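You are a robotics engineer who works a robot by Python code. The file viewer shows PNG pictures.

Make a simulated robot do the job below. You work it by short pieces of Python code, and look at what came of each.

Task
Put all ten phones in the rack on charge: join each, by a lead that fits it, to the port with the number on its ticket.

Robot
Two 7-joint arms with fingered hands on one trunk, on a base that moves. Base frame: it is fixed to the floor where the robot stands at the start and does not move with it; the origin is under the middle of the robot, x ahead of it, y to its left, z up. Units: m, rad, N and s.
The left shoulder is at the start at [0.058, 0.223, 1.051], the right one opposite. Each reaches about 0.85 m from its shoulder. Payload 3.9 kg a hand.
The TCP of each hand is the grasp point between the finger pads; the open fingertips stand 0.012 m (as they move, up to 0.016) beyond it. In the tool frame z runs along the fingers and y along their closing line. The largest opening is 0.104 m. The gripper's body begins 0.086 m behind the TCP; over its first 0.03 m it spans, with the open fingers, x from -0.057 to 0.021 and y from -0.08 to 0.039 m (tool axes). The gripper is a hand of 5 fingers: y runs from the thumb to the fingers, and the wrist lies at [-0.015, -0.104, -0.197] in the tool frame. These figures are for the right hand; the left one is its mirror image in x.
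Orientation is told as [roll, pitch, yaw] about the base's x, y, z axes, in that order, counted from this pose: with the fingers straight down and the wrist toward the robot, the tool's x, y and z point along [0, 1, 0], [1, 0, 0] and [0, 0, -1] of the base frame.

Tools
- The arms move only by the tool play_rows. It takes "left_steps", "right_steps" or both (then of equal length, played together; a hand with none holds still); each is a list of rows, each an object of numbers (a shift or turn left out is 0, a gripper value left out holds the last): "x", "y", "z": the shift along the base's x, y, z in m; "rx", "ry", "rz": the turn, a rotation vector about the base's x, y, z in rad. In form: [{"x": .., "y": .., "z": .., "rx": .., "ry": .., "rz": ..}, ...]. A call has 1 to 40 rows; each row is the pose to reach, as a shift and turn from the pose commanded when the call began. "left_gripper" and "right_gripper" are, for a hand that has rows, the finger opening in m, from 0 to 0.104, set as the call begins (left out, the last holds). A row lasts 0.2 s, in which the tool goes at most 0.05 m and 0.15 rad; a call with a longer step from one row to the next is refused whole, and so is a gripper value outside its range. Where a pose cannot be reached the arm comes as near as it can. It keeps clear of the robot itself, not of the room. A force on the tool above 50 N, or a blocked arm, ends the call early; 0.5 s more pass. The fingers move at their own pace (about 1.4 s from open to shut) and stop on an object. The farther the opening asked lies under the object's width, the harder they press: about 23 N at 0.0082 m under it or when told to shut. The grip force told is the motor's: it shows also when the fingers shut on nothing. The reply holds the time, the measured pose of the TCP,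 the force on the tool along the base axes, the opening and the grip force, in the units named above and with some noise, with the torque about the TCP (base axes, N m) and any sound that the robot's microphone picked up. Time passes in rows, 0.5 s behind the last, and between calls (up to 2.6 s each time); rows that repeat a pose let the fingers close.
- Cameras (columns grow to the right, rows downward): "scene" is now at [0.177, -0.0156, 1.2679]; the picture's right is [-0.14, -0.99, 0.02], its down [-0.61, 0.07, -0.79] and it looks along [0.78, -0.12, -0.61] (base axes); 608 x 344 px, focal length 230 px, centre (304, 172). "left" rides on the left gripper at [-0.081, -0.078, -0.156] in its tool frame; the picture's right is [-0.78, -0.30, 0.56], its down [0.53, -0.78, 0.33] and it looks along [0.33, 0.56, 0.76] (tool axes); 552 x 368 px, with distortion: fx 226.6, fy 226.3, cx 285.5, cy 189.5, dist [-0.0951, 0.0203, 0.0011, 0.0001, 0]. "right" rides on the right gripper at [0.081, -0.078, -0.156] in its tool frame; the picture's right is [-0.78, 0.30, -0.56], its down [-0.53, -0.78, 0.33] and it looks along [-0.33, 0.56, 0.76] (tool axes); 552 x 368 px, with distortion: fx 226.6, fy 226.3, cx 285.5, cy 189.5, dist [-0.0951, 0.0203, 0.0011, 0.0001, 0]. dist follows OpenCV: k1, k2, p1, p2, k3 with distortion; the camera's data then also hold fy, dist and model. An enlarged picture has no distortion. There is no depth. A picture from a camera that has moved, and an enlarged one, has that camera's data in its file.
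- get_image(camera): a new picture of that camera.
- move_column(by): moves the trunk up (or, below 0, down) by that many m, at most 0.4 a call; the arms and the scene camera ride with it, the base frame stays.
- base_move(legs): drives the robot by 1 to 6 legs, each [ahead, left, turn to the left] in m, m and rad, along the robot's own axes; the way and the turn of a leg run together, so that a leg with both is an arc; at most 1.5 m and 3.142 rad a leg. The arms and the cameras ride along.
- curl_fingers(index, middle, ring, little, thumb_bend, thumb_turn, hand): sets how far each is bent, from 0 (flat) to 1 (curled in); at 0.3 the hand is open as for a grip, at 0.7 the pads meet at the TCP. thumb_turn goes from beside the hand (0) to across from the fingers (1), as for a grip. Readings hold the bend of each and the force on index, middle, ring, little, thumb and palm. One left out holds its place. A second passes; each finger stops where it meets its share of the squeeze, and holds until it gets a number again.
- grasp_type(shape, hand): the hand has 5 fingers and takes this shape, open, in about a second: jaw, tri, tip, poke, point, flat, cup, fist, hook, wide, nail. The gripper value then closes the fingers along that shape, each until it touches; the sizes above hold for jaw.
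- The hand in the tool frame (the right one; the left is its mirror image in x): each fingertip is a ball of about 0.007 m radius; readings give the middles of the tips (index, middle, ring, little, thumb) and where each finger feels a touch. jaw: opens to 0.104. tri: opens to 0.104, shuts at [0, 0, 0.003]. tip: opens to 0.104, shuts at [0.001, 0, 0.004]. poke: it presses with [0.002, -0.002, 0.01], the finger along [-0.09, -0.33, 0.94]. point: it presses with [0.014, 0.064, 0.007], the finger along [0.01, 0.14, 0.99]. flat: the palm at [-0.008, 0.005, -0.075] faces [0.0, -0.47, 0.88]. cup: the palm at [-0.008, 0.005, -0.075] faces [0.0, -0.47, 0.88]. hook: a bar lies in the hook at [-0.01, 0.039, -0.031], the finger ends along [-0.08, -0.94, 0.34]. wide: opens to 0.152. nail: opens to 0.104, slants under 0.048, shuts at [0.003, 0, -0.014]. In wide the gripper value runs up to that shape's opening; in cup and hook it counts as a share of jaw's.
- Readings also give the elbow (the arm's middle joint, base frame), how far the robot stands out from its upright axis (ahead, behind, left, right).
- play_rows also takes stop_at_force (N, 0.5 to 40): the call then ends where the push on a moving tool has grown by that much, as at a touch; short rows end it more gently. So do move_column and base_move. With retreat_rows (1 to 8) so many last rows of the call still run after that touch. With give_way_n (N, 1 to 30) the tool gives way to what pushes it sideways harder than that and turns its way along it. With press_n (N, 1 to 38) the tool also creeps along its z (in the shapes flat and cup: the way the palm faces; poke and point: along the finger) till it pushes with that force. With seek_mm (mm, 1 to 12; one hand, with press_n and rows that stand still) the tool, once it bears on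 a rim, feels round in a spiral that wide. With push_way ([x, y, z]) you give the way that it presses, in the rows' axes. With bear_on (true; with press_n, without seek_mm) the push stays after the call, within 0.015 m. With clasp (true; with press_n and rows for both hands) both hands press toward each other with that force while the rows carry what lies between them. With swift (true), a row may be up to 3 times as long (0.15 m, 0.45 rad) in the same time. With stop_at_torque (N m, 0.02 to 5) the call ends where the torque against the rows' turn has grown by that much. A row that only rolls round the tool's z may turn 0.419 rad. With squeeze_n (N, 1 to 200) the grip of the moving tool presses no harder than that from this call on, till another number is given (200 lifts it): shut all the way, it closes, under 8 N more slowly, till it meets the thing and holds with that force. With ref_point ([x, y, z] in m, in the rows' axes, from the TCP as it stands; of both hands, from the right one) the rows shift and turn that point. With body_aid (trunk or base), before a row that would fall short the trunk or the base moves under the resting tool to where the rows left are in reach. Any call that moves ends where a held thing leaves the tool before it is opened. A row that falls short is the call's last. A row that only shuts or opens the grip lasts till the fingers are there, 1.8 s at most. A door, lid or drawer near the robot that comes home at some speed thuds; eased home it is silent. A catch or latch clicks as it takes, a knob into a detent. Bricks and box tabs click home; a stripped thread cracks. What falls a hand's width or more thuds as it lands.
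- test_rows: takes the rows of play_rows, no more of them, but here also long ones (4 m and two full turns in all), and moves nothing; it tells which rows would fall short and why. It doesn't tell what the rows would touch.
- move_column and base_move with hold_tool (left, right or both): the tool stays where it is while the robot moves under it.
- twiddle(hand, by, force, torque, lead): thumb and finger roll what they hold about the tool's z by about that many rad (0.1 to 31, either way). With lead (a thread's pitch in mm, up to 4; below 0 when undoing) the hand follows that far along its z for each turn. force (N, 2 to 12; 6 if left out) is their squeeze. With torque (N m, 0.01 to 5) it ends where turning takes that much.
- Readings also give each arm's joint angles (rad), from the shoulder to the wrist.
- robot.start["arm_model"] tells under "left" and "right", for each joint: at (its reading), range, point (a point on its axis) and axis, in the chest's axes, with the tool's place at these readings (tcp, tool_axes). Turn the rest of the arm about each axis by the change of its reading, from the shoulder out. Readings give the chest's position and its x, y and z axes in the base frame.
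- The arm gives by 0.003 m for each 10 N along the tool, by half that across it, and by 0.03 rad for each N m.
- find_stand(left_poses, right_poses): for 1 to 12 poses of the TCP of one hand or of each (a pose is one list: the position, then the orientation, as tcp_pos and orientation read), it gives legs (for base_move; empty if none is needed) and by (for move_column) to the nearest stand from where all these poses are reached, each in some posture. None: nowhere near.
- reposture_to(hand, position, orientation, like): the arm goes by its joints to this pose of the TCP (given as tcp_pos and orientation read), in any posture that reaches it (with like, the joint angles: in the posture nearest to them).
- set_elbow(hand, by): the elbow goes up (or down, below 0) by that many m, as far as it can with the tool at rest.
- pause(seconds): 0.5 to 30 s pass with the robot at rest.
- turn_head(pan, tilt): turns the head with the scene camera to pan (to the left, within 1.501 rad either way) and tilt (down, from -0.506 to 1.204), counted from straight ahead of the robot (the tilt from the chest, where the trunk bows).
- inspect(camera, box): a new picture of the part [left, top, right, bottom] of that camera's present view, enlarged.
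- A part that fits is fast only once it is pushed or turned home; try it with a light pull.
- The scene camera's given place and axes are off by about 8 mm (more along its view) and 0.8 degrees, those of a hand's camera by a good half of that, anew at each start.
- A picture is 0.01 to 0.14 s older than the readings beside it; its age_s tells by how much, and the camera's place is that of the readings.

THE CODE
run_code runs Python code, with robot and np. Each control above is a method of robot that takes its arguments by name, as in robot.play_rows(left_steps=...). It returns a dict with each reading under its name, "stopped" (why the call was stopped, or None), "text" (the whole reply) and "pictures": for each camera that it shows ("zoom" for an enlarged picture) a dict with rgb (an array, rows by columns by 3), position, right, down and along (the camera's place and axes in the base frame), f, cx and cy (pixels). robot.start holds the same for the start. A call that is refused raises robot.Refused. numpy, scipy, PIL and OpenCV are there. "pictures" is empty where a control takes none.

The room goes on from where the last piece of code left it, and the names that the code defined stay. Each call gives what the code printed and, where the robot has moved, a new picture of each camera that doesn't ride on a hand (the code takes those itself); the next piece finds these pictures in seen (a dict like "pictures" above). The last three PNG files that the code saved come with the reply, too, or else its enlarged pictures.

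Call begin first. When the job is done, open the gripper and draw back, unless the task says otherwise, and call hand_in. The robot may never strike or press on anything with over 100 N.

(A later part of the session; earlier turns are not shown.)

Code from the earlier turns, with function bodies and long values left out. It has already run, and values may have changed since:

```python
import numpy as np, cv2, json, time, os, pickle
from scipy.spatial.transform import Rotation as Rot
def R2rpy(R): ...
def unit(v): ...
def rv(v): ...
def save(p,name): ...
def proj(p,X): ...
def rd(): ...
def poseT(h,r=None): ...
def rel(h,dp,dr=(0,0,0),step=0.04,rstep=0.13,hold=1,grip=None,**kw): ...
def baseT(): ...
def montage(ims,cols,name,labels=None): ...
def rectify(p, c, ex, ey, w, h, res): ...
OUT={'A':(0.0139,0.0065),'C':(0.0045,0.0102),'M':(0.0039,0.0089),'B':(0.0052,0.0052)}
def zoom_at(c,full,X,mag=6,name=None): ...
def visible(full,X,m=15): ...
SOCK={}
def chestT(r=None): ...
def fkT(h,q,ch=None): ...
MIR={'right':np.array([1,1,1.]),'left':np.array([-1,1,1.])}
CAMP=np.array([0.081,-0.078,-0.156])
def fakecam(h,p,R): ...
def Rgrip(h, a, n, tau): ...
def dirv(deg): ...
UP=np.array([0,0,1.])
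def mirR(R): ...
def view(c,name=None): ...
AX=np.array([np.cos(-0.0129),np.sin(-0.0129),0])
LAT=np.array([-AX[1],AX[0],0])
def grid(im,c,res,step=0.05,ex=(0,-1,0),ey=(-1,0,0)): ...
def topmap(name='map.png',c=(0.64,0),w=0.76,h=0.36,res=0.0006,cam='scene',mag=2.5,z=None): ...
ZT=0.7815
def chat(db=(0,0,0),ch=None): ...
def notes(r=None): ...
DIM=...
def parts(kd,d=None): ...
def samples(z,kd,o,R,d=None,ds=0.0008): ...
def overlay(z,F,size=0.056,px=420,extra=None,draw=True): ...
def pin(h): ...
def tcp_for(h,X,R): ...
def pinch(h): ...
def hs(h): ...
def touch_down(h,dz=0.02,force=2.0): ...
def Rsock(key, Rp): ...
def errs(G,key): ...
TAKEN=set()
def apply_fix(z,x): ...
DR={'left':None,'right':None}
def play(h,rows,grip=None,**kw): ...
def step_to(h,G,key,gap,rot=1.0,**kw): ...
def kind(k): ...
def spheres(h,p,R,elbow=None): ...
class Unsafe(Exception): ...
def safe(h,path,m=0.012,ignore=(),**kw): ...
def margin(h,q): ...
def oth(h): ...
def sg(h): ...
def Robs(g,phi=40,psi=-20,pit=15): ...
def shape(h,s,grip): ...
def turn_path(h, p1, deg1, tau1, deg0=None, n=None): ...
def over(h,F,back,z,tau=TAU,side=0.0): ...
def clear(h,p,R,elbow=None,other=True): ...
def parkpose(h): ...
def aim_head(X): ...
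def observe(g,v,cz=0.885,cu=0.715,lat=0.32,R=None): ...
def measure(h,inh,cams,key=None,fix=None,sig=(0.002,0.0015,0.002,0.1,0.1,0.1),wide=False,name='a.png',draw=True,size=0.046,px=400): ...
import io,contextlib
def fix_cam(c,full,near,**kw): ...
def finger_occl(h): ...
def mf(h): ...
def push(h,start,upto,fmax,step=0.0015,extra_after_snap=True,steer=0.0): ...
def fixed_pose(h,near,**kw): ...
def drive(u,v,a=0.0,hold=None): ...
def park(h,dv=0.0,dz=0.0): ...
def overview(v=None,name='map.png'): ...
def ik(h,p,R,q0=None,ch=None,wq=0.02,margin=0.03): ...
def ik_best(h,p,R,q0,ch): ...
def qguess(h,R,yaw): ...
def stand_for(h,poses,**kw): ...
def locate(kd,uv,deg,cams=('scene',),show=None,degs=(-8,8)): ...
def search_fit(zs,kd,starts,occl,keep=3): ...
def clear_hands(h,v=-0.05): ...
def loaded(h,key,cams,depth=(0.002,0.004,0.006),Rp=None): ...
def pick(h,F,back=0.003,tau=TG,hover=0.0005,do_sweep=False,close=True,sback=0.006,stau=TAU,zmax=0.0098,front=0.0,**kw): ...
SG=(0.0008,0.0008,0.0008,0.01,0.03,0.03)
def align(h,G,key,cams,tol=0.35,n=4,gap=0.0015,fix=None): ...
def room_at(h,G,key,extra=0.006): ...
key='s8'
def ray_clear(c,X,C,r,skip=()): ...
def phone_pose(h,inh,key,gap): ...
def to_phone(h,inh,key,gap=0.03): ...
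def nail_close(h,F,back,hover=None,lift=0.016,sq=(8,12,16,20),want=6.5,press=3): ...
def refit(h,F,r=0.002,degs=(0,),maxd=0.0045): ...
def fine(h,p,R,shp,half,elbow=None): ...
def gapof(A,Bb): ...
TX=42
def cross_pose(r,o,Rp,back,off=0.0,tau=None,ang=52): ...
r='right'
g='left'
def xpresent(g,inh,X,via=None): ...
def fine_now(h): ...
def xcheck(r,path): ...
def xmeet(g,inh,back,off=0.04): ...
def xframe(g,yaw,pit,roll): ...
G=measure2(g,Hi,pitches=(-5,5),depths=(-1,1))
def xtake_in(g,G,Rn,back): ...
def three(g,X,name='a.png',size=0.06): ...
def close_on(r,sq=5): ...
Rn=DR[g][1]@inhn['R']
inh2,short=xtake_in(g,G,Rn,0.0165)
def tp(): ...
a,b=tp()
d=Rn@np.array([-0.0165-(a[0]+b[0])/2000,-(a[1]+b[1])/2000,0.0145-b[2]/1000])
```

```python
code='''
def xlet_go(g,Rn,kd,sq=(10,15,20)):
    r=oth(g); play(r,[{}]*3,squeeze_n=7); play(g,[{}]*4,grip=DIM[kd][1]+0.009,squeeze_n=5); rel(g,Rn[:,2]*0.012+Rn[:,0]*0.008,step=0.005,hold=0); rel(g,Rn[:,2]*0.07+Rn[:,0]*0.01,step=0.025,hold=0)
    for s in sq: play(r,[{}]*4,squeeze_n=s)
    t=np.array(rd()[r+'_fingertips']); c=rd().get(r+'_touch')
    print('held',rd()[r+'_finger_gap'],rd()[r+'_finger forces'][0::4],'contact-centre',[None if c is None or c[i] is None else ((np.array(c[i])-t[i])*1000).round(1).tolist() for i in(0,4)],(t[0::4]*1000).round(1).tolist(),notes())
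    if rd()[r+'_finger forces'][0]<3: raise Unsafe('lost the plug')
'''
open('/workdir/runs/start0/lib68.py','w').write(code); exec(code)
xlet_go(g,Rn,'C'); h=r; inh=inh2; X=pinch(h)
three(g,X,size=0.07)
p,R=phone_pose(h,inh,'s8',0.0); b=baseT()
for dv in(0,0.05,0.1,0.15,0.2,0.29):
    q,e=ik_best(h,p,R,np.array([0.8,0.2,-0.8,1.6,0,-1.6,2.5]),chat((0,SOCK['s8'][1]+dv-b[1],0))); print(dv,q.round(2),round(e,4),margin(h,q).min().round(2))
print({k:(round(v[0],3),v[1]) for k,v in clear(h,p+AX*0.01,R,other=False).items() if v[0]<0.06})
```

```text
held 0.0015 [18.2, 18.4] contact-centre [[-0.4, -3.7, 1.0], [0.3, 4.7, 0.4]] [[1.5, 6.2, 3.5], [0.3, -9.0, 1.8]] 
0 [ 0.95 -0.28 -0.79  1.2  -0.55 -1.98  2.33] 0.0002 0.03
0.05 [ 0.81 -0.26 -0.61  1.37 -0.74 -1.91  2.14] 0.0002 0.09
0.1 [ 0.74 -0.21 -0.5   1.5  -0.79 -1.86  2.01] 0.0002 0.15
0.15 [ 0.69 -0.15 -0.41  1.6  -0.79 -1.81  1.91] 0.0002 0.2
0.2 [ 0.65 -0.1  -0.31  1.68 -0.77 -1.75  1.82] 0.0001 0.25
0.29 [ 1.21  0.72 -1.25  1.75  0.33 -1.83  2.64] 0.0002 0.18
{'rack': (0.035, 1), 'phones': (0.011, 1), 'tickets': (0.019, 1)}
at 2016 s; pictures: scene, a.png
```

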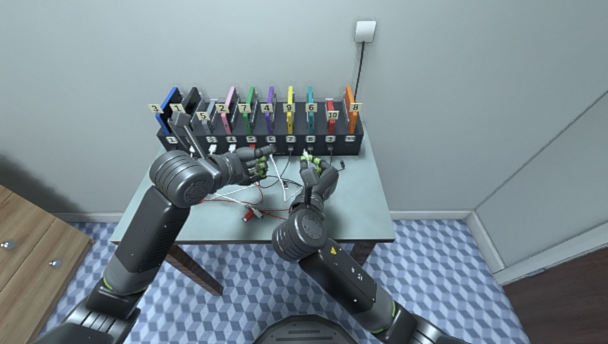

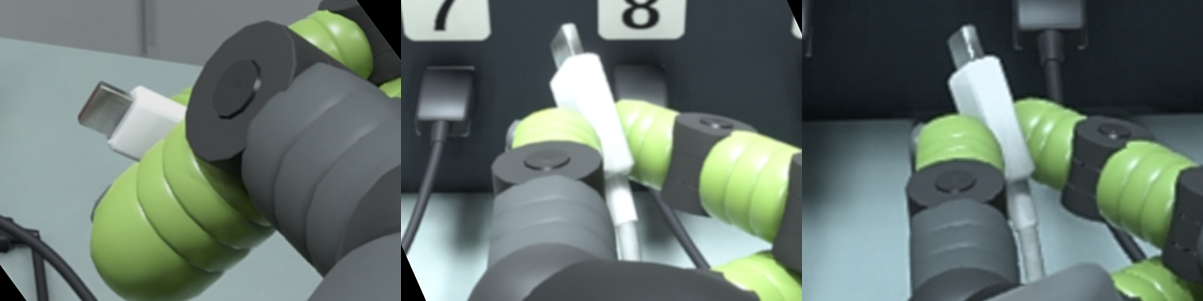

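```python
code='''
def phone_pose(h,inh,key,gap):
    Rh=Rgrip(h,AX,UP,np.radians(TX)); Rs=Rsock(key,Rh@inh['R']); Rh=Rs@inh['R'].T
    return SOCK[key]-AX*(gap+DIM[inh['kd']][4])-Rh@inh['o'],Rh
def watch(g,key,lat=0.30,el=19,cu=0.70):
    observe(g,SOCK[key][1],cz=SOCK[key][2]+lat*np.tan(np.radians(el)),cu=cu,lat=lat,R=Robs(g,pit=el+6))
def xcarry(h,key,off=0.22):
    v=SOCK[key][1]; b=baseT(); vt=float(np.clip(v-sg(h)*off,-0.53,0.53)); p,R=poseT(h)
    if abs(v-p[1])>0.05: print('far from the phone',v-p[1])
    while abs(baseT()[1]-vt)>0.03:
        d=vt-baseT()[1]; drive(0.15,vt if abs(d)<0.16 else baseT()[1]+np.sign(d)*0.12,hold=h)
        if notes(): break
def to_phone(h,inh,key,gap=0.03):
    g=oth(h); p,R=parkpose(g); safe(g,[(p+[0,sg(g)*0.12,0.04],R)],m=0.005,hold=0)
    xcarry(h,key); print(rd()[h+'_joint angles']); p,R=phone_pose(h,inh,key,gap)
    safe(h,[(p+[-0.03,0,0.008],R),(p,R)],step=0.015,rstep=0.09,hold=2,m=0.004); print(rd()[h+'_joint angles'],mf(h).round(1))
    watch(g,key); return measure(h,inh,[h,g],key,wide=True,name='a.png',size=0.04)
'''
open('/workdir/runs/start0/lib69.py','w').write(code); exec(code)
key='s8'; G=to_phone(h,inh,key)
```

```text
base [ 0.15   -0.0009  0.0055] 
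base [ 0.1486  0.0758 -0.0045] 
[0.12, 0.492, -0.473, 2.274, -0.513, -1.23, 2.555]
[0.658, 0.143, -0.489, 1.827, -0.541, -1.927, 1.96] [ 0.7  0.4 -0.1]
Traceback (most recent call last):
  File "code197", line 20, in <module>
    key='s8'; G=to_phone(h,inh,key)
                ~~~~~~~~^^^^^^^^^^^
Unsafe: left too near: {'other': (-0.016, 7)}
at 2028 s; pictures: scene
```

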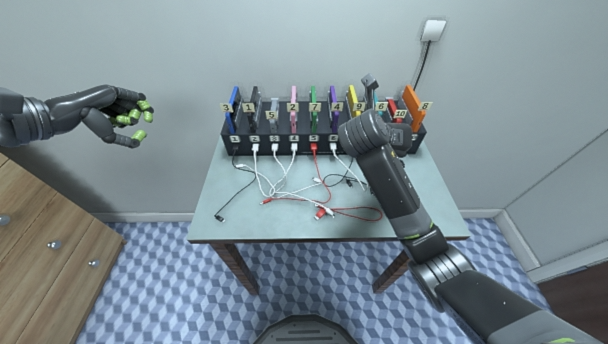

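```python
code='''
def obs_search(g,key,hposes,n=15000,seed=0,el=(12,28),dist=(0.2,0.33),gz=(0.2,0.42),top=6,zmin=0.90,spread=0.5):
    h=oth(g); rng=np.random.default_rng(seed); S=SOCK[key]; out=[]; ch=chestT(); Ch=[]; rh=[]
    for p,R in hposes:
        q,_,_=ik(h,p,R,wq=0.01,margin=0.0); C,r=spheres(h,p,R,fkT(h,q)[2][3]); Ch.append(C); rh.append(r)
    Ch=np.vstack(Ch); rh=np.concatenate(rh)
    for i in range(n):
        e=np.radians(rng.uniform(*el)); a=rng.uniform(*gz); d=-AX*a+np.sqrt(1-a*a)*(UP*np.sin(e)+LAT*sg(g)*np.cos(e)); D=rng.uniform(*dist); c=S+d*D
        R=Rot.from_rotvec(rng.normal(size=3)*spread).as_matrix()@Robs(g,pit=np.degrees(e)); p=c-R@(CAMP*MIR[g]); z=fakecam(g,p,R)
        if not visible(z,S,65): continue
        C,r=spheres(g,p,R); own=min(ray_clear(c,S+x,C,r,(11,12,13,14)) for x in(-AX*0.02,0*AX))
        if own<0.014 or (C[:,2]-r).min()<zmin: continue
        m=(np.linalg.norm(C[:,None]-Ch,axis=2)-rh-r[:,None]).min()
        if m<0.03: continue
        m=min(m,min(v[0] for v in clear(g,p,R,other=False).values()))
        if m<0.025: continue
        out.append((D,p,R,own,m,np.degrees(e),a,proj(z,S)))
    out.sort(key=lambda t:t[0]); res=[]; print(len(out))
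    for t in out[:150]:
        q,er=ik_best(g,t[1],t[2],qguess(g,t[2],0),ch); mg=margin(g,q).min()-50*er
        res.append((min(mg,0.35)-2*t[0]-0.3*max(0,q[5]+0.7),mg,q)+t)
    res.sort(key=lambda t:-t[0])
    for t in res[:top]: print('obs margin %.2f dist %.3f own %.3f room %.3f el %.0f gz %.2f'%(t[1],t[3],t[6],t[7],t[8],t[9]),t[10].round(),t[2].round(2),(t[4]-S).round(3),R2rpy(t[5]).round(2))
    return [(t[4],t[5]) for t in res[:top]]
'''
open('/workdir/runs/start0/lib70.py','w').write(code); exec(code)
hp=[phone_pose(h,inh,key,x) for x in(0.03,-0.012)]
OB=obs_search(g,key,hp,top=10)
```

```text
20
obs margin 0.39 dist 0.250 own 0.069 room 0.034 el 20 gz 0.24 [371.  68.] [ 1.38  0.12 -1.19  1.    1.92 -0.42 -2.11] [0.071 0.09  0.127] [ 1.31 -0.06 -1.99]
obs margin 0.52 dist 0.254 own 0.070 room 0.041 el 20 gz 0.36 [397.  82.] [ 1.34  0.19 -1.19  1.12  1.63 -0.32 -1.52] [0.067 0.114 0.112] [ 1.13 -0.32 -1.8 ]
obs margin 0.37 dist 0.325 own 0.071 room 0.048 el 14 gz 0.22 [486. 102.] [ 0.93  0.03 -0.28  1.25  1.87 -1.14 -2.63] [-0.018  0.164  0.192] [ 1.72 -0.18 -2.43]
obs margin 0.59 dist 0.313 own 0.060 room 0.037 el 17 gz 0.31 [369. 147.] [ 1.35  0.3  -1.19  1.19  2.15 -0.61 -2.13] [0.014 0.128 0.113] [ 1.17 -0.18 -2.14]
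obs margin 0.93 dist 0.327 own 0.068 room 0.034 el 26 gz 0.23 [381.  86.] [ 1.13  0.52 -1.19  1.58  1.91 -0.85  1.63] [-0.16   0.147  0.041] [-1.7   1.04 -0.48]
obs margin 0.71 dist 0.320 own 0.041 room 0.030 el 17 gz 0.33 [294. 125.] [ 1.32  0.31 -1.19  1.43  1.2  -0.63 -1.72] [0.014 0.137 0.101] [ 1.34  0.38 -2.02]
obs margin 0.57 dist 0.307 own 0.067 room 0.036 el 21 gz 0.23 [359.  87.] [ 1.41  0.26 -1.19  1.17  1.88 -0.54 -2.09] [0.047 0.128 0.143] [ 1.31  0.04 -2.07]
obs margin 0.73 dist 0.321 own 0.042 room 0.030 el 16 gz 0.36 [266.  94.] [ 1.27  0.33 -1.19  1.54  0.68 -0.62 -1.38] [0.024 0.156 0.112] [ 1.52  0.46 -1.78]
obs margin 0.72 dist 0.300 own 0.061 room 0.033 el 18 gz 0.41 [347. 117.] [ 1.31  0.32 -1.19  1.38  1.38 -0.46 -1.44] [0.02  0.132 0.105] [ 1.18 -0.08 -1.91]
obs margin 0.73 dist 0.320 own 0.064 room 0.041 el 21 gz 0.34 [310.  70.] [ 1.36  0.33 -1.19  1.44  0.99 -0.56 -1.34] [0.038 0.157 0.134] [ 1.35  0.22 -1.83]
at 2028 s; pictures: none, as the robot has not moved
```

```python
OBP=(OB[4][0]-SOCK[key],OB[4][1])
code='''
def watch(g,key):
    d,R=OBP; p=SOCK[key]+d*[1,sg(g),1]+[0.0129*(d[1]*sg(g)-d[1]),0,0]; R=R if g=='left' else mirR(R)
    safe(g,[(p+[-0.02,sg(g)*0.10,0.03],R),(p,R)] if np.linalg.norm(poseT(g)[0]-p)>0.08 else [(p,R)],hold=2); DR[g]=None
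'''
open('/workdir/runs/start0/lib71.py','w').write(code); exec(code)
watch(g,key); G=measure(h,inh,[h,g],key,wide=True,name='a.png',size=0.04,px=500)
```

```text
fix right [-0.4  0.7  0.3  0.5  0.9  0.3] n 5 worst 0.04
  fix left [ 1.4 -0.3  0.1  1.1 -0.2 -0.8] n 5 worst 0.04
plug shift [-1.3 -2.9  1.4] [-16.5  -5.4   5.5] [(25, 37), (34, 36)] pinch in plug [-21.1   0.6   0.5]
  tip-socket mm (in,left,up) [-31.23   2.6    1.17] rot deg (roll,pitch,yaw) [-16.5   5.3   5.4]
at 2033 s; pictures: scene, a.png
```

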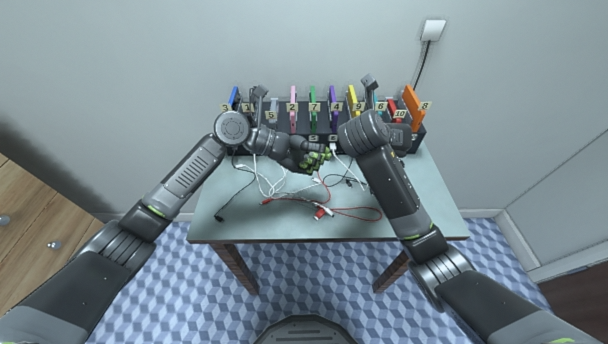

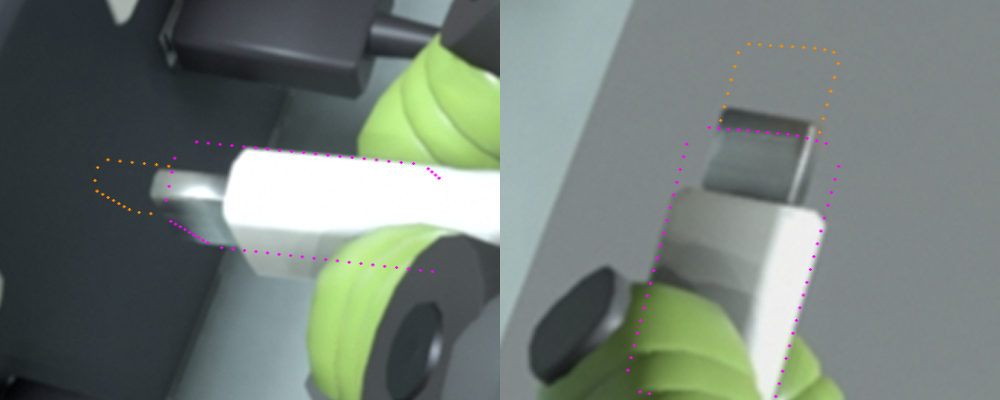

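```python
code='''
def held_search(h,kd,cams,key,back=0.016,xs=(-2.5,0,2.5),ys=(-2,0,2),angs=(-9,0,9),name='a.png',R0=None):
    Rt=Rgrip(h,AX,UP,np.radians(TX)); Rl=Rt.T@np.array([AX,UP,np.cross(AX,UP)]).T if R0 is None else R0
    inh=dict(o=pin(h)+Rl[:,0]*back,R=Rl,kd=kd)
    with contextlib.redirect_stdout(io.StringIO()): G=measure(h,inh,cams,key,name=None)
    p,R=G['hand']; c=p+R@pin(h); Rp=R@Rl; st=[]
    for x in xs:
        for y in ys:
            for a in angs: R1=Rp@rv([0,0,np.radians(a)]); st.append((c+R1[:,0]*(back+x*0.001)+R1[:,1]*y*0.001,R1))
    H=search_fit(G['zs'],kd,st,finger_occl(h),keep=5); H['inh']=dict(o=(H['o']-p)@R,R=R.T@H['R'],kd=kd); H['zs']=G['zs']; H['hand']=(p,R)
    print('search',H['inl'],'pinch in plug',((c-H['o'])@H['R']*1000).round(1)); H['err']=errs(H,key); H['ims']=[overlay(z,H,0.036,px=480) for z in H['zs']]
    if name: montage(H['ims'],len(H['zs']),name)
    return H
'''
open('/workdir/runs/start0/lib72.py','w').write(code); exec(code)
G=held_search(h,'C',[h,g],key)
```

```text
search [(44, 51), (51, 55)] pinch in plug [-15.9  -1.1   0.8]
  tip-socket mm (in,left,up) [-36.52   3.88   2.65] rot deg (roll,pitch,yaw) [-2.9  4.6  6.2]
at 2033 s; pictures: a.png
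```

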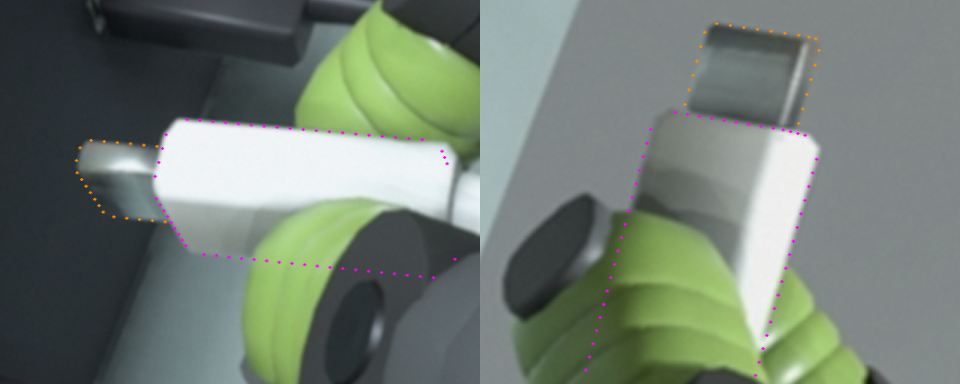

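```python
d=room_at(h,G,key)
step_to(h,G,key,0.008,rot=1.0); print(notes(),rd()[h+'_joint angles'])
G=measure(h,G['inh'],[h,g],key,sig=SG,size=0.036,px=480)
```

```text
seated room {'rack': (0.026, 1), 'phones': (0.0, 0), 'tickets': (0.008, 0), 'other': (0.021, 12)} q [ 0.74  0.08 -0.46  1.6  -0.58 -1.81  2.13] 0.0
 [0.688, 0.087, -0.464, 1.698, -0.597, -1.862, 2.1]
  fix right [ 0.3 -0.2  0.5  0.   0.1  0.4] n 5 worst 0.05
  fix left [ 1.4 -0.2  0.   0.7 -0.2 -1. ] n 5 worst 0.07
plug shift [ 0. -0. -0.] [ 0.1 -0.1  0.1] [(49, 54), (55, 58)] pinch in plug [-15.9  -1.1   0.8]
  tip-socket mm (in,left,up) [-8.64  0.63  0.4 ] rot deg (roll,pitch,yaw) [0.1 0.1 0.1]
at 2035 s; pictures: scene, a.png
```

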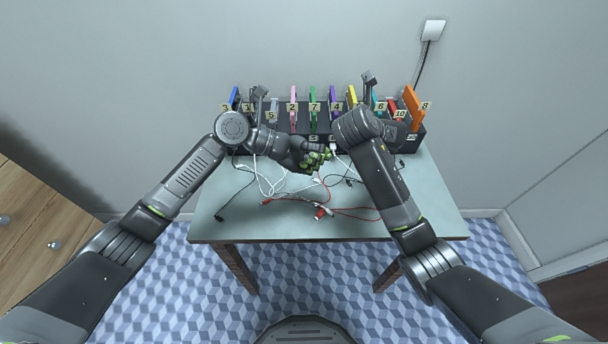

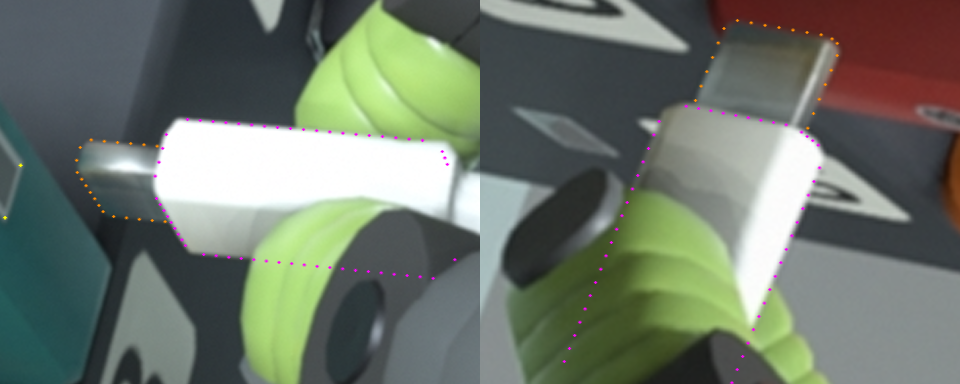

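```python
code='''
def tipview(z,G,key,size=0.022,px=400):
    c=proj(z,SOCK[key]-AX*0.004); ppm=z['f']/((SOCK[key]-z['position'])@z['along']); s=px/(size*ppm)
    e=proj(z,SOCK[key]+UP*0.002)-proj(z,SOCK[key]) if abs(unit(SOCK[key]-z['position'])[2])<0.7 else proj(z,SOCK[key]+AX*0.002)-proj(z,SOCK[key])
    a=np.arctan2(e[0],-e[1]); M=s*np.array([[np.cos(a),np.sin(a)],[-np.sin(a),np.cos(a)]]); t=np.array([px/2,px*0.42])-M@c
    im=cv2.warpAffine(z['rgb'],np.c_[M,t+M@[.5,.5]-.5],(px,int(px*.84)),flags=cv2.INTER_CUBIC); tr=lambda X:tuple(((M@proj(z,X)+t-.5)*16).round().astype(int).tolist())
    if G is not None:
        o,R,kd=G['o'],G['R'],G['kd']; PP=parts(kd)
        for k,a,b,u,n in samples(z,kd,o,R,None,ds=0.001): cv2.circle(im,tr(o+R@(PP[k][a]*(1-u)+PP[k][b]*u)),14,(255,0,255) if k==0 else (255,140,0),-1,cv2.LINE_AA,4)
    w,hh=OUT[kind(key)]
    for a,b in([(1,0),(-1,0),(0,1),(0,-1)] if kind(key)=='B' else [(1,1),(1,-1),(-1,1),(-1,-1)]): cv2.circle(im,tr(SOCK[key]+LAT*a*w/2+UP*b*hh/2),22,(0,255,0),-1,cv2.LINE_AA,4)
    return im
'''
open('/workdir/runs/start0/lib73.py','w').write(code); exec(code)
G=align(h,G,key,[h,g],tol=0.22,gap=0.002)
montage([tipview(z,G,key,px=560) for z in G['zs']],2,'a.png');
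```

```text
fix right [ 1.7  0.9 -0.5  0.8  0.  -0.5] n 5 worst 0.05
  fix left [ 1.6 -0.3 -0.1  0.8 -0.  -0.9] n 5 worst 0.04
plug shift [ 0.1 -0.  -0. ] [-0.1  0.7  0.4] [(42, 53), (54, 58)] pinch in plug [-16.   -0.9   0.7]
  tip-socket mm (in,left,up) [-3.14  0.07 -0.16] rot deg (roll,pitch,yaw) [-0.1 -0.3  0.8]
at 2036 s; pictures: scene, a.png
```

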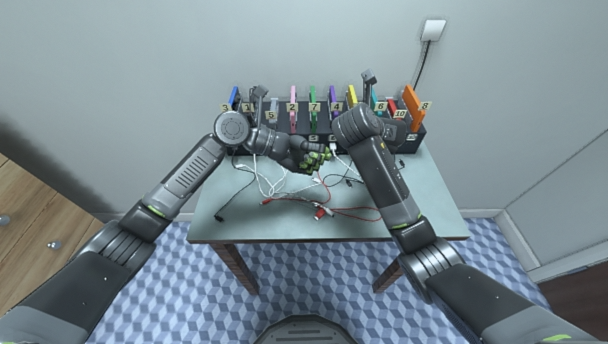

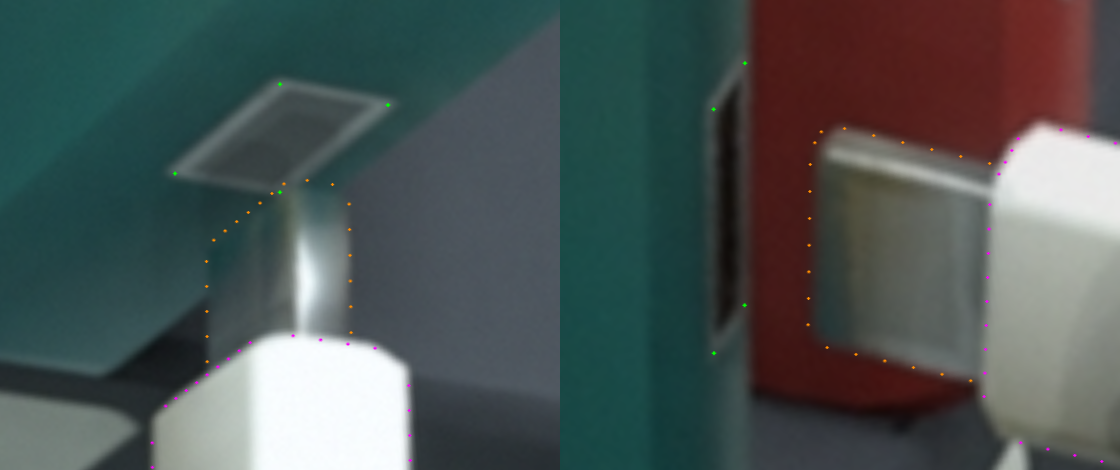

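```python
code='''
def both(h,key,G=None,px=400,size=0.026):
    ims=[]
    for c in(h,oth(h)):
        full=view(c)
        with contextlib.redirect_stdout(io.StringIO()): x=fix_cam(c,full,SOCK[key],skip=(key,),n=4)
        ims.append(tipview(apply_fix(zoom_at(c,full,SOCK[key]-AX*0.006,6),x),G,key,size,px))
    return ims
'''
open('/workdir/runs/start0/lib74.py','w').write(code); exec(code)
step_to(h,G,key,0.0005,rot=0.0,hold=1); res=push(h,-0.0005,0.009,5.5,step=0.001); hs(h)
P=loaded(h,key,[h,g],depth=(0.002,0.004)); montage([tipview(z,None,key,0.03,500) for z in G['zs']]+both(h,key,P,500,0.03),2,'a.png');
```

```text
push  0.5:[-0.8, -0.1, 0.2]  1.5:[-1.2, 0.1, 0.0]  2.5:[-3.4, -0.3, -0.5]  3.5:[-3.3, -0.5, -0.3]  4.5:[-5.8, -0.1, -0.8]
right pinch [ 0.7555 -0.1487  0.9105] tips z 129.3 130.1 F [-5.1 -0.9 -0.6] meanF [-5.79 -0.06 -0.8 ] gap 0.0016 grip 20.1 ff [18.7, 0.0, 0.1, 0.1, 18.6, 0.0] 
  fix right [-0.1  0.7  0.9 -0.6 -0.2  0.6] n 4 worst 0.05
  fix left [ 1.4 -0.3  0.   0.8 -0.1 -0.9] n 4 worst 0.03
  tip-socket mm (in,left,up) [1.85 0.49 0.56] rot deg (roll,pitch,yaw) [-0.6 -1.2  1.9]
  fit [(35, 37), (41, 41)]
at 2042 s; pictures: scene, a.png
```

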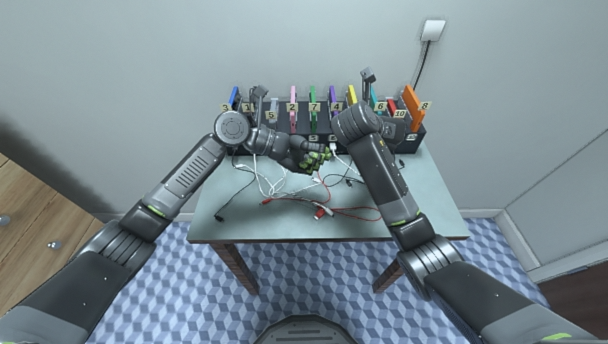

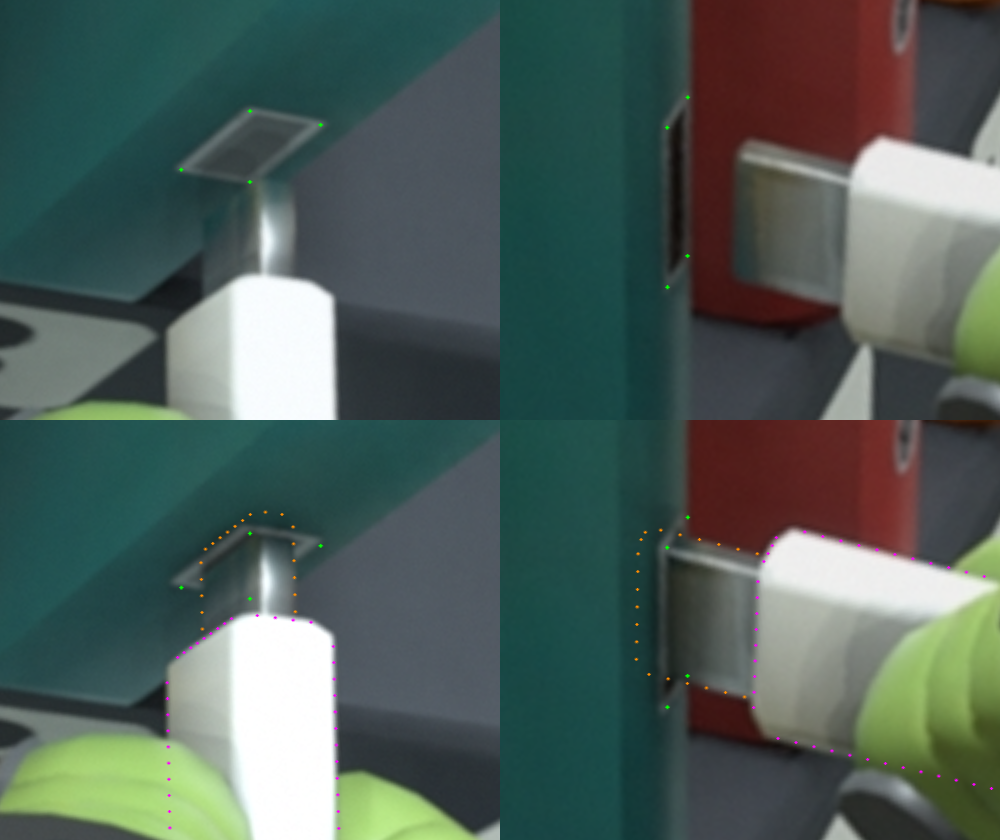

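```python
rel(h,-UP*0.0007+LAT*0.0003,step=0.0005,hold=3); print(mf(h).round(1),notes())
res=push(h,0,0.006,8.5,step=0.001); hs(h)
P=loaded(h,key,[h,g],depth=(0.002,0.004,0.006)); montage(both(h,key,P,500,0.03),2,'a.png');
```

```text
[-5.8  0.  -0.5] 
push  1.0:[-7.2, -0.3, -0.8]  2.0:[-8.2, -0.1, -1.1]  3.0:[-7.9, -0.2, -0.4]  4.0:[-6.6, 0.4, -0.0] heard: snap
right pinch [ 0.7604 -0.1482  0.9108] tips z 129.6 130.4 F [-4.9 -0.2 -0.6] meanF [-6.6   0.38 -0.05] gap 0.0009 grip 20.2 ff [19.6, 0.1, 0.1, 0.0, 19.7, 0.0] heard: snap
  fix right [-0.   0.4  0.6  0.8  1.4 -0.5] n 4 worst 0.09
  fix left [ 1.5 -0.3  0.   0.8 -0.  -0.8] n 4 worst 0.03
  tip-socket mm (in,left,up) [6.6  0.41 0.38] rot deg (roll,pitch,yaw) [ 0.3 -0.6  0.3]
  fit [(27, 27), (20, 20)]
at 2047 s; pictures: scene, a.png
```

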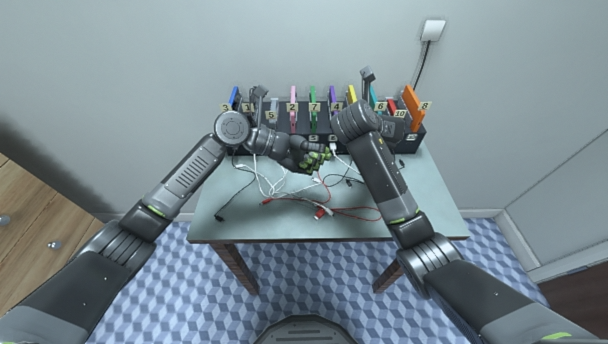

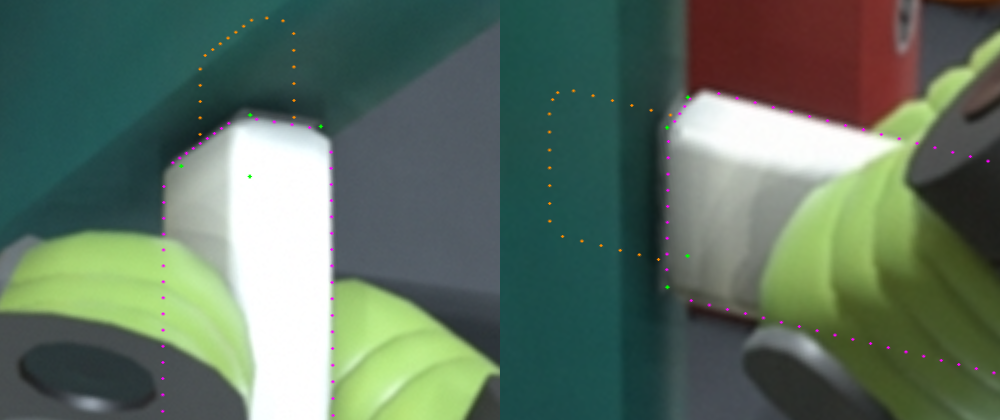

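```python
code='''
def xfinish(h,key,gap=0.017):
    rel(h,AX*0.001,hold=3); f0=-mf(h)@AX; rel(h,-AX*max(0,f0-2.5)*0.0005,step=0.002,hold=3); log=[]; n0=0; tot=0
    for i in range(10):
        f=mf(h)@AX; log.append(round(f,1)); n0+=f>0.1
        if f>1.2 or n0>=3: break
        rel(h,-AX*0.0007,hold=3)
    im=both(h,key)[1]
    for i in range(6):
        rel(h,AX*0.0008,hold=3); f=mf(h)@AX; log.append(round(f,1))
        if f<-0.9: break
    print('pushed',round(f0,1),'pull',np.array(log),notes()); play(h,[{}]*4,grip=gap); TAKEN.add(key)
    rel(h,-AX*0.018+UP*0.04,step=0.012); print(mf(h).round(1),notes()); montage([im]+both(h,key,size=0.04),3,'a.png')
'''
open('/workdir/runs/start0/lib75.py','w').write(code); exec(code)
xfinish(h,key); clear_hands(h,v=-0.05); overview();
```

```text
pushed 6.8 pull [-2.5 -0.7  1.3 -0.6 -1.1] 
[-0.5 -0.1 -0.4] 
follow left err [-2.1  2.3  3.1] [ 0.001 -0.     0.   ] 
base [ 0.1552 -0.0531 -0.0005]
at 2072 s; pictures: scene, a.png, map.png
```

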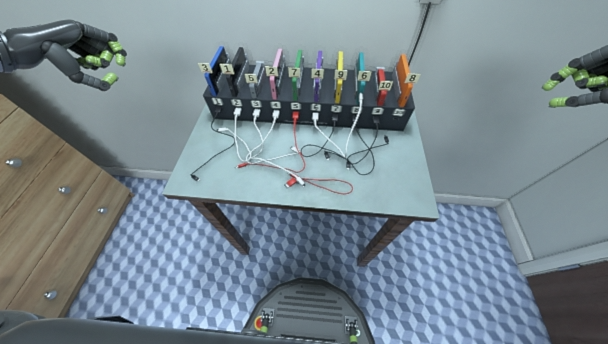

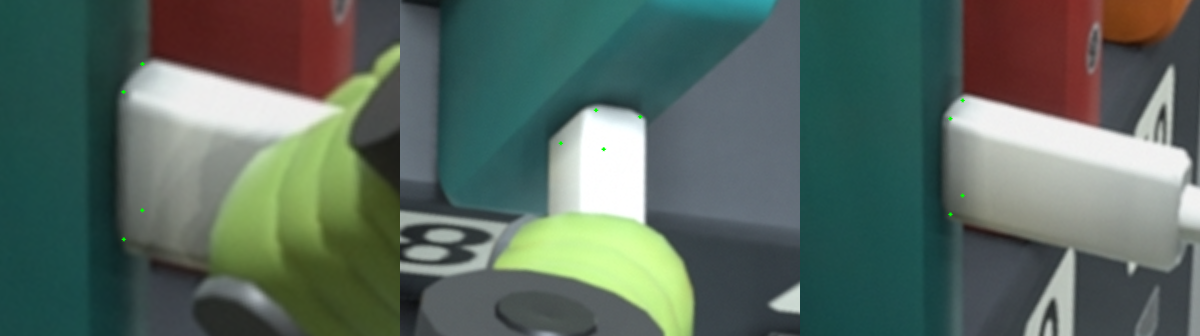

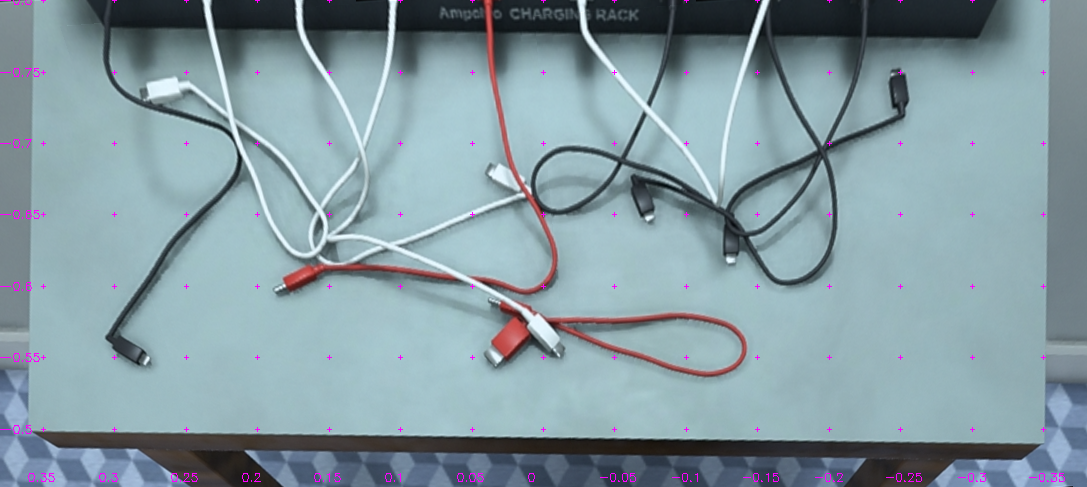

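```python
aim_head([0.67,-0.12,0.8])
a=topmap(None,c=(0.68,-0.125),w=0.3,h=0.19,res=0.00028)
save(a,'a.png')
g='right'; Fv=dict(o=np.array([0.63,-0.16,ZT]),deg=90); shape(g,'nail',0.017)
p,R=over(g,Fv,0,0.13,0.1); safe(g,turn_path(g,p+[0,-0.05,0.03],90,0.1)+[(p+[0,-0.05,0],R)],hold=2)
full=view(g); print(full['position'])
c=np.array([0.665,-0.12,ZT+0.008]); save(grid(rectify(zoom_at(g,full,c,2.4),c,[0,-1,0],[-1,0,0],0.24,0.15,0.00022),c,0.00022,0.02),'b.png')
```

```text
[ 0.5494 -0.1459  1.0592]
at 2081 s; pictures: scene, a.png, b.png
```

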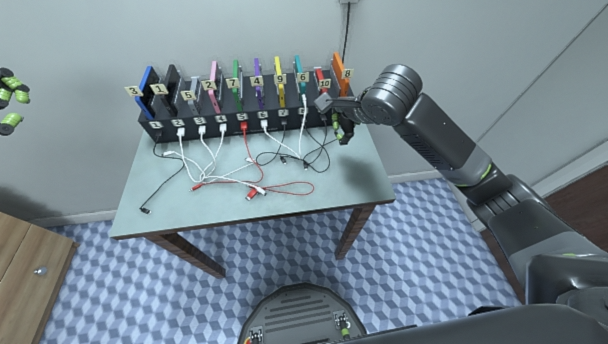

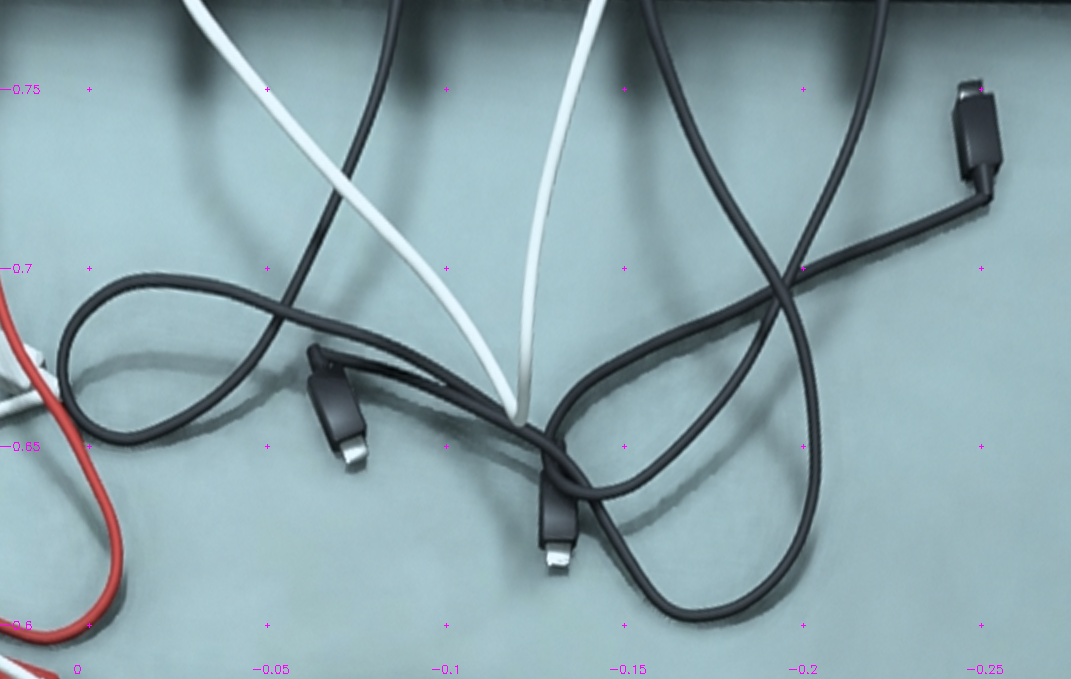

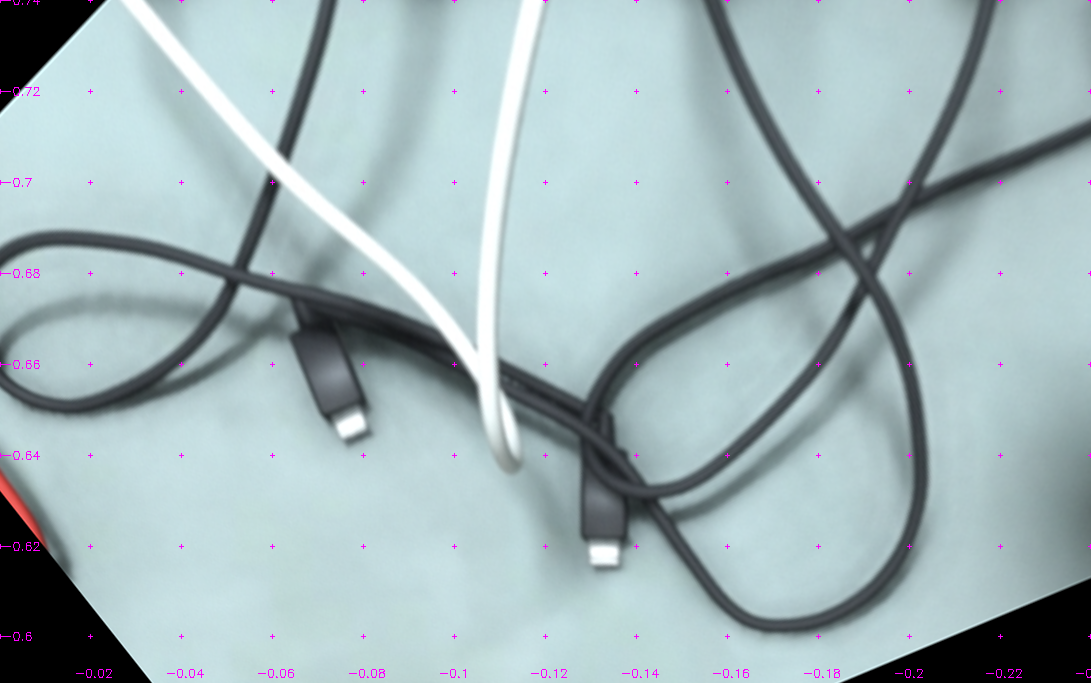

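```python
park(g,0.15,0.05); aim_head([0.72,-0.24,0.8])
F=locate('M',(0.748,-0.247),8,show='a.png')
for back in(0.008,0.014):
 for tau in np.radians([18,24,30]):
  for hh in('left','right'):
    print(back,round(np.degrees(tau)),hh,{k:(round(v[0],3),v[1]) for k,v in clear(hh,*over(hh,F,back,0.008,tau),other=False).items() if v[0]<0.03 and k!='table'})
```

```text
M [ 0.7472 -0.2477  0.7846] 8.2 [(78, 78)]
0.008 18 left {'rack': (0.026, 2), 'tickets': (0.024, 13), 'p9': (0.015, 5)}
0.008 18 right {'rack': (0.028, 5), 'phones': (-0.0, 13), 'tickets': (0.006, 13), 's8': (0.022, 13), 'p9': (0.016, 3)}
0.008 24 left {'rack': (0.026, 2), 'tickets': (0.029, 13), 'p9': (0.017, 5)}
0.008 24 right {'rack': (0.03, 5), 'phones': (0.017, 13), 'tickets': (0.024, 13), 's8': (0.025, 13), 'p9': (0.019, 3)}
0.008 30 left {'rack': (0.027, 2), 'p9': (0.019, 5)}
0.008 30 right {'p9': (0.023, 3)}
0.014 18 left {'tickets': (0.025, 13), 'p9': (0.02, 5)}
0.014 18 right {'phones': (0.005, 13), 'tickets': (0.012, 13), 's8': (0.022, 13), 'p9': (0.021, 3)}
0.014 24 left {'p9': (0.022, 5)}
0.014 24 right {'phones': (0.023, 13), 's8': (0.026, 13), 'p9': (0.025, 3)}
0.014 30 left {'p9': (0.025, 5)}
0.014 30 right {'p9': (0.029, 3)}
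at 2085 s; pictures: scene, a.png
```

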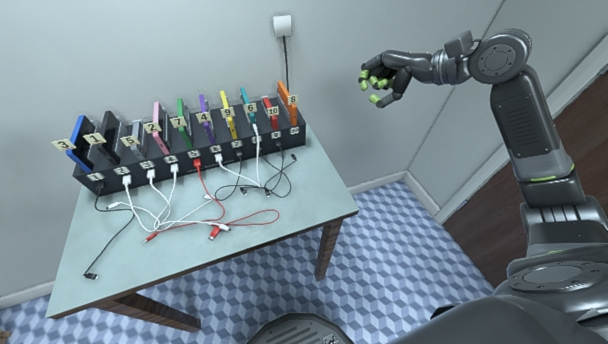

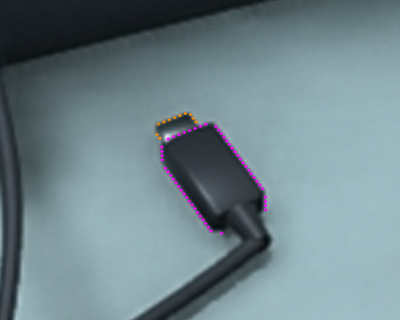

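```python
g='left'; tau=np.radians(18); stand_for(g,[over(g,F,0.010,0.01,tau)])
F,inh=pick(g,F,back=0.010,tau=tau,hover=None)
```

```text
stand [ 0.15  -0.549  0.   ] margin 0.35
base [ 0.1466 -0.547   0.0035] 
refit 8.3 [(49, 54)] moved [2.  0.1 0.1] 
line up [ 1.  -0.4  0. ] [(52, 63)] 7.6
nails down, tips z 5.6 7.8 None
pressed [-0.4 -0.2  2.4] tips z 6.1 7.5
closed 0.0071 [6.4, 6.3] [[0.1, 6.5, -9.1], [-1.1, -6.7, -11.6]] [-0.3  0.3  2.9]
lifted 20 0.005 [6.9, 7.0] [[-1.0, 4.2, -9.3], [-1.2, -6.8, -10.1]] [[-3.7, 9.0, -12.9], [-3.2, -13.8, -15.6]]
at 2111 s; pictures: scene, p.png
```

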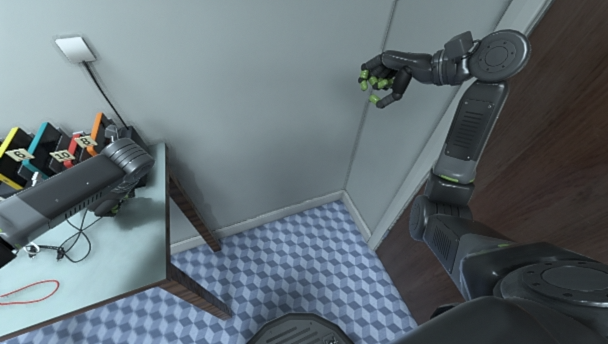

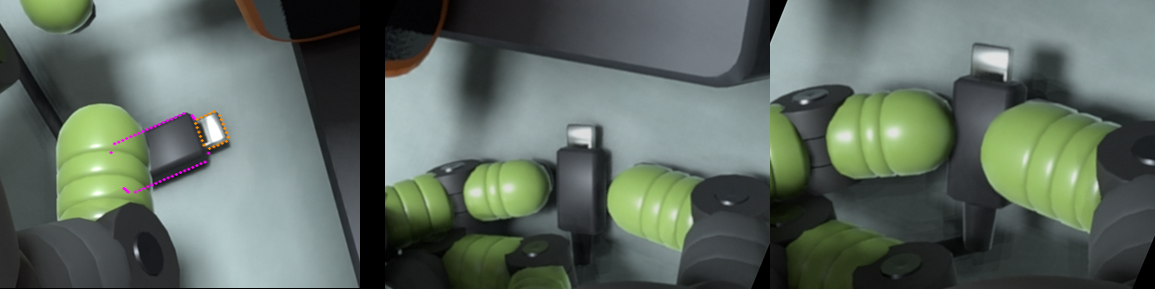

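```python
code='''
def low_path(g,pts,z,tau):
    out=[]
    for u,v,a in pts: R=Rgrip(g,dirv(a),UP,tau); out.append((tcp_for(g,[u,v,ZT+z],R),R))
    return out
'''
open('/workdir/runs/start0/lib76.py','w').write(code); exec(code)
print(pinch(g))
path=low_path(g,[(0.70,-0.275,-15),(0.65,-0.285,-60),(0.59,-0.275,-100),(0.545,-0.24,-130),(0.53,-0.19,-150)],0.018,np.radians(14))
safe(g,path,m=0.004,step=0.012,rstep=0.1,hold=2); hs(g)
aim_head([0.64,-0.18,0.8]); topmap('map.png',c=(0.63,-0.16),w=0.34,h=0.3,res=0.0004); save(view(g),'a.png')
```

```text
[ 0.7407 -0.2506  0.8007]
left pinch [ 0.5285 -0.1895  0.8008] tips z 18.4 20.9 F [-0.3  0.5  0. ] meanF [-0.02 -0.04  0.06] gap 0.005 grip 7.6 ff [6.7, 0.1, 0.0, 0.0, 6.7, 0.0]
at 2120 s; pictures: scene, map.png, a.png
```

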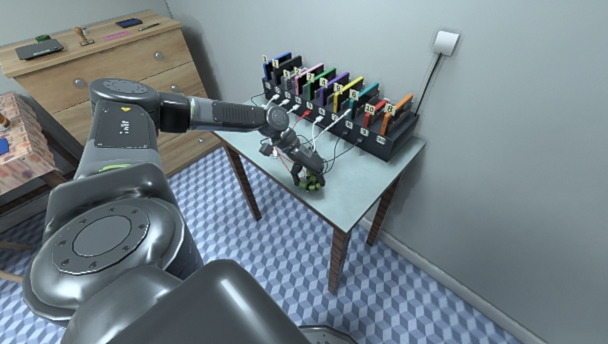

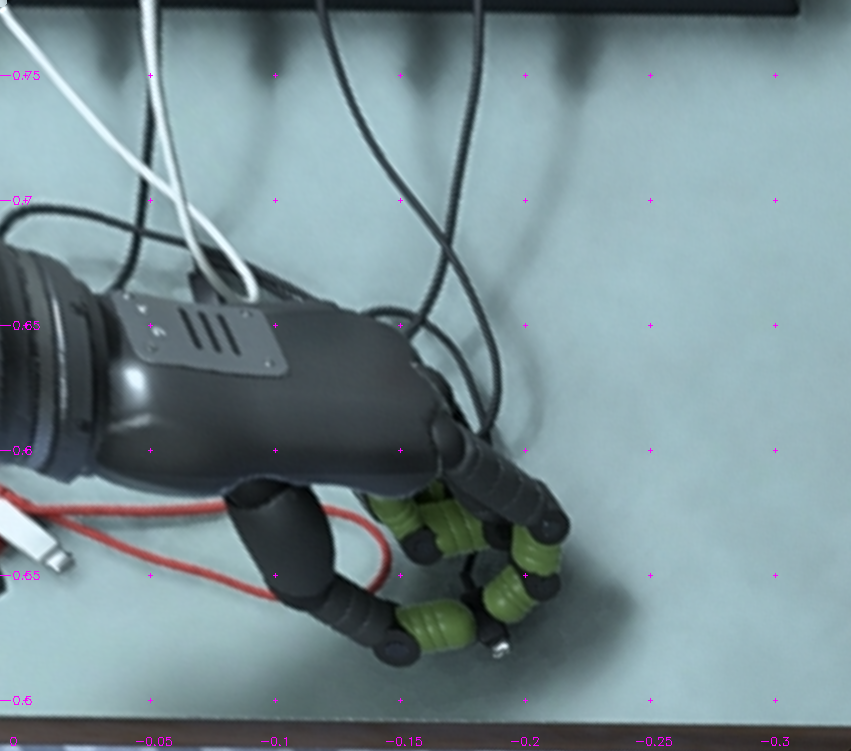

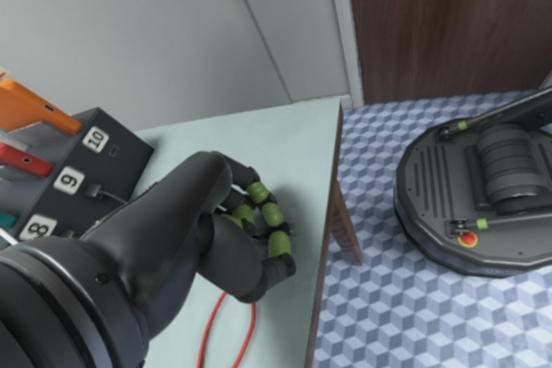

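```python
code='''
def put_down(h,kd,dz=0.03):
    touch_down(h,dz,1.5); rel(h,UP*0.003,hold=0,step=0.004); play(h,[{}]*5,grip=DIM[kd][1]+0.008,squeeze_n=5); rel(h,UP*0.03,step=0.012)
'''
open('/workdir/runs/start0/lib77.py','w').write(code); exec(code)
safe(g,low_path(g,[(0.535,-0.2,-150)],0.018,np.radians(16)),m=0.004,step=0.012,hold=0)
put_down(g,'M',0.02); rel(g,UP*0.05,hold=0); park(g,0.1,0.05); drive(0.15,-0.2); park(g,0.2,0.05)
aim_head([0.64,-0.18,0.8]); topmap('map.png',c=(0.63,-0.16),w=0.3,h=0.28,res=0.0003);
```

```text
base [ 0.1514 -0.1994 -0.0075]
at 2135 s; pictures: scene, map.png
```

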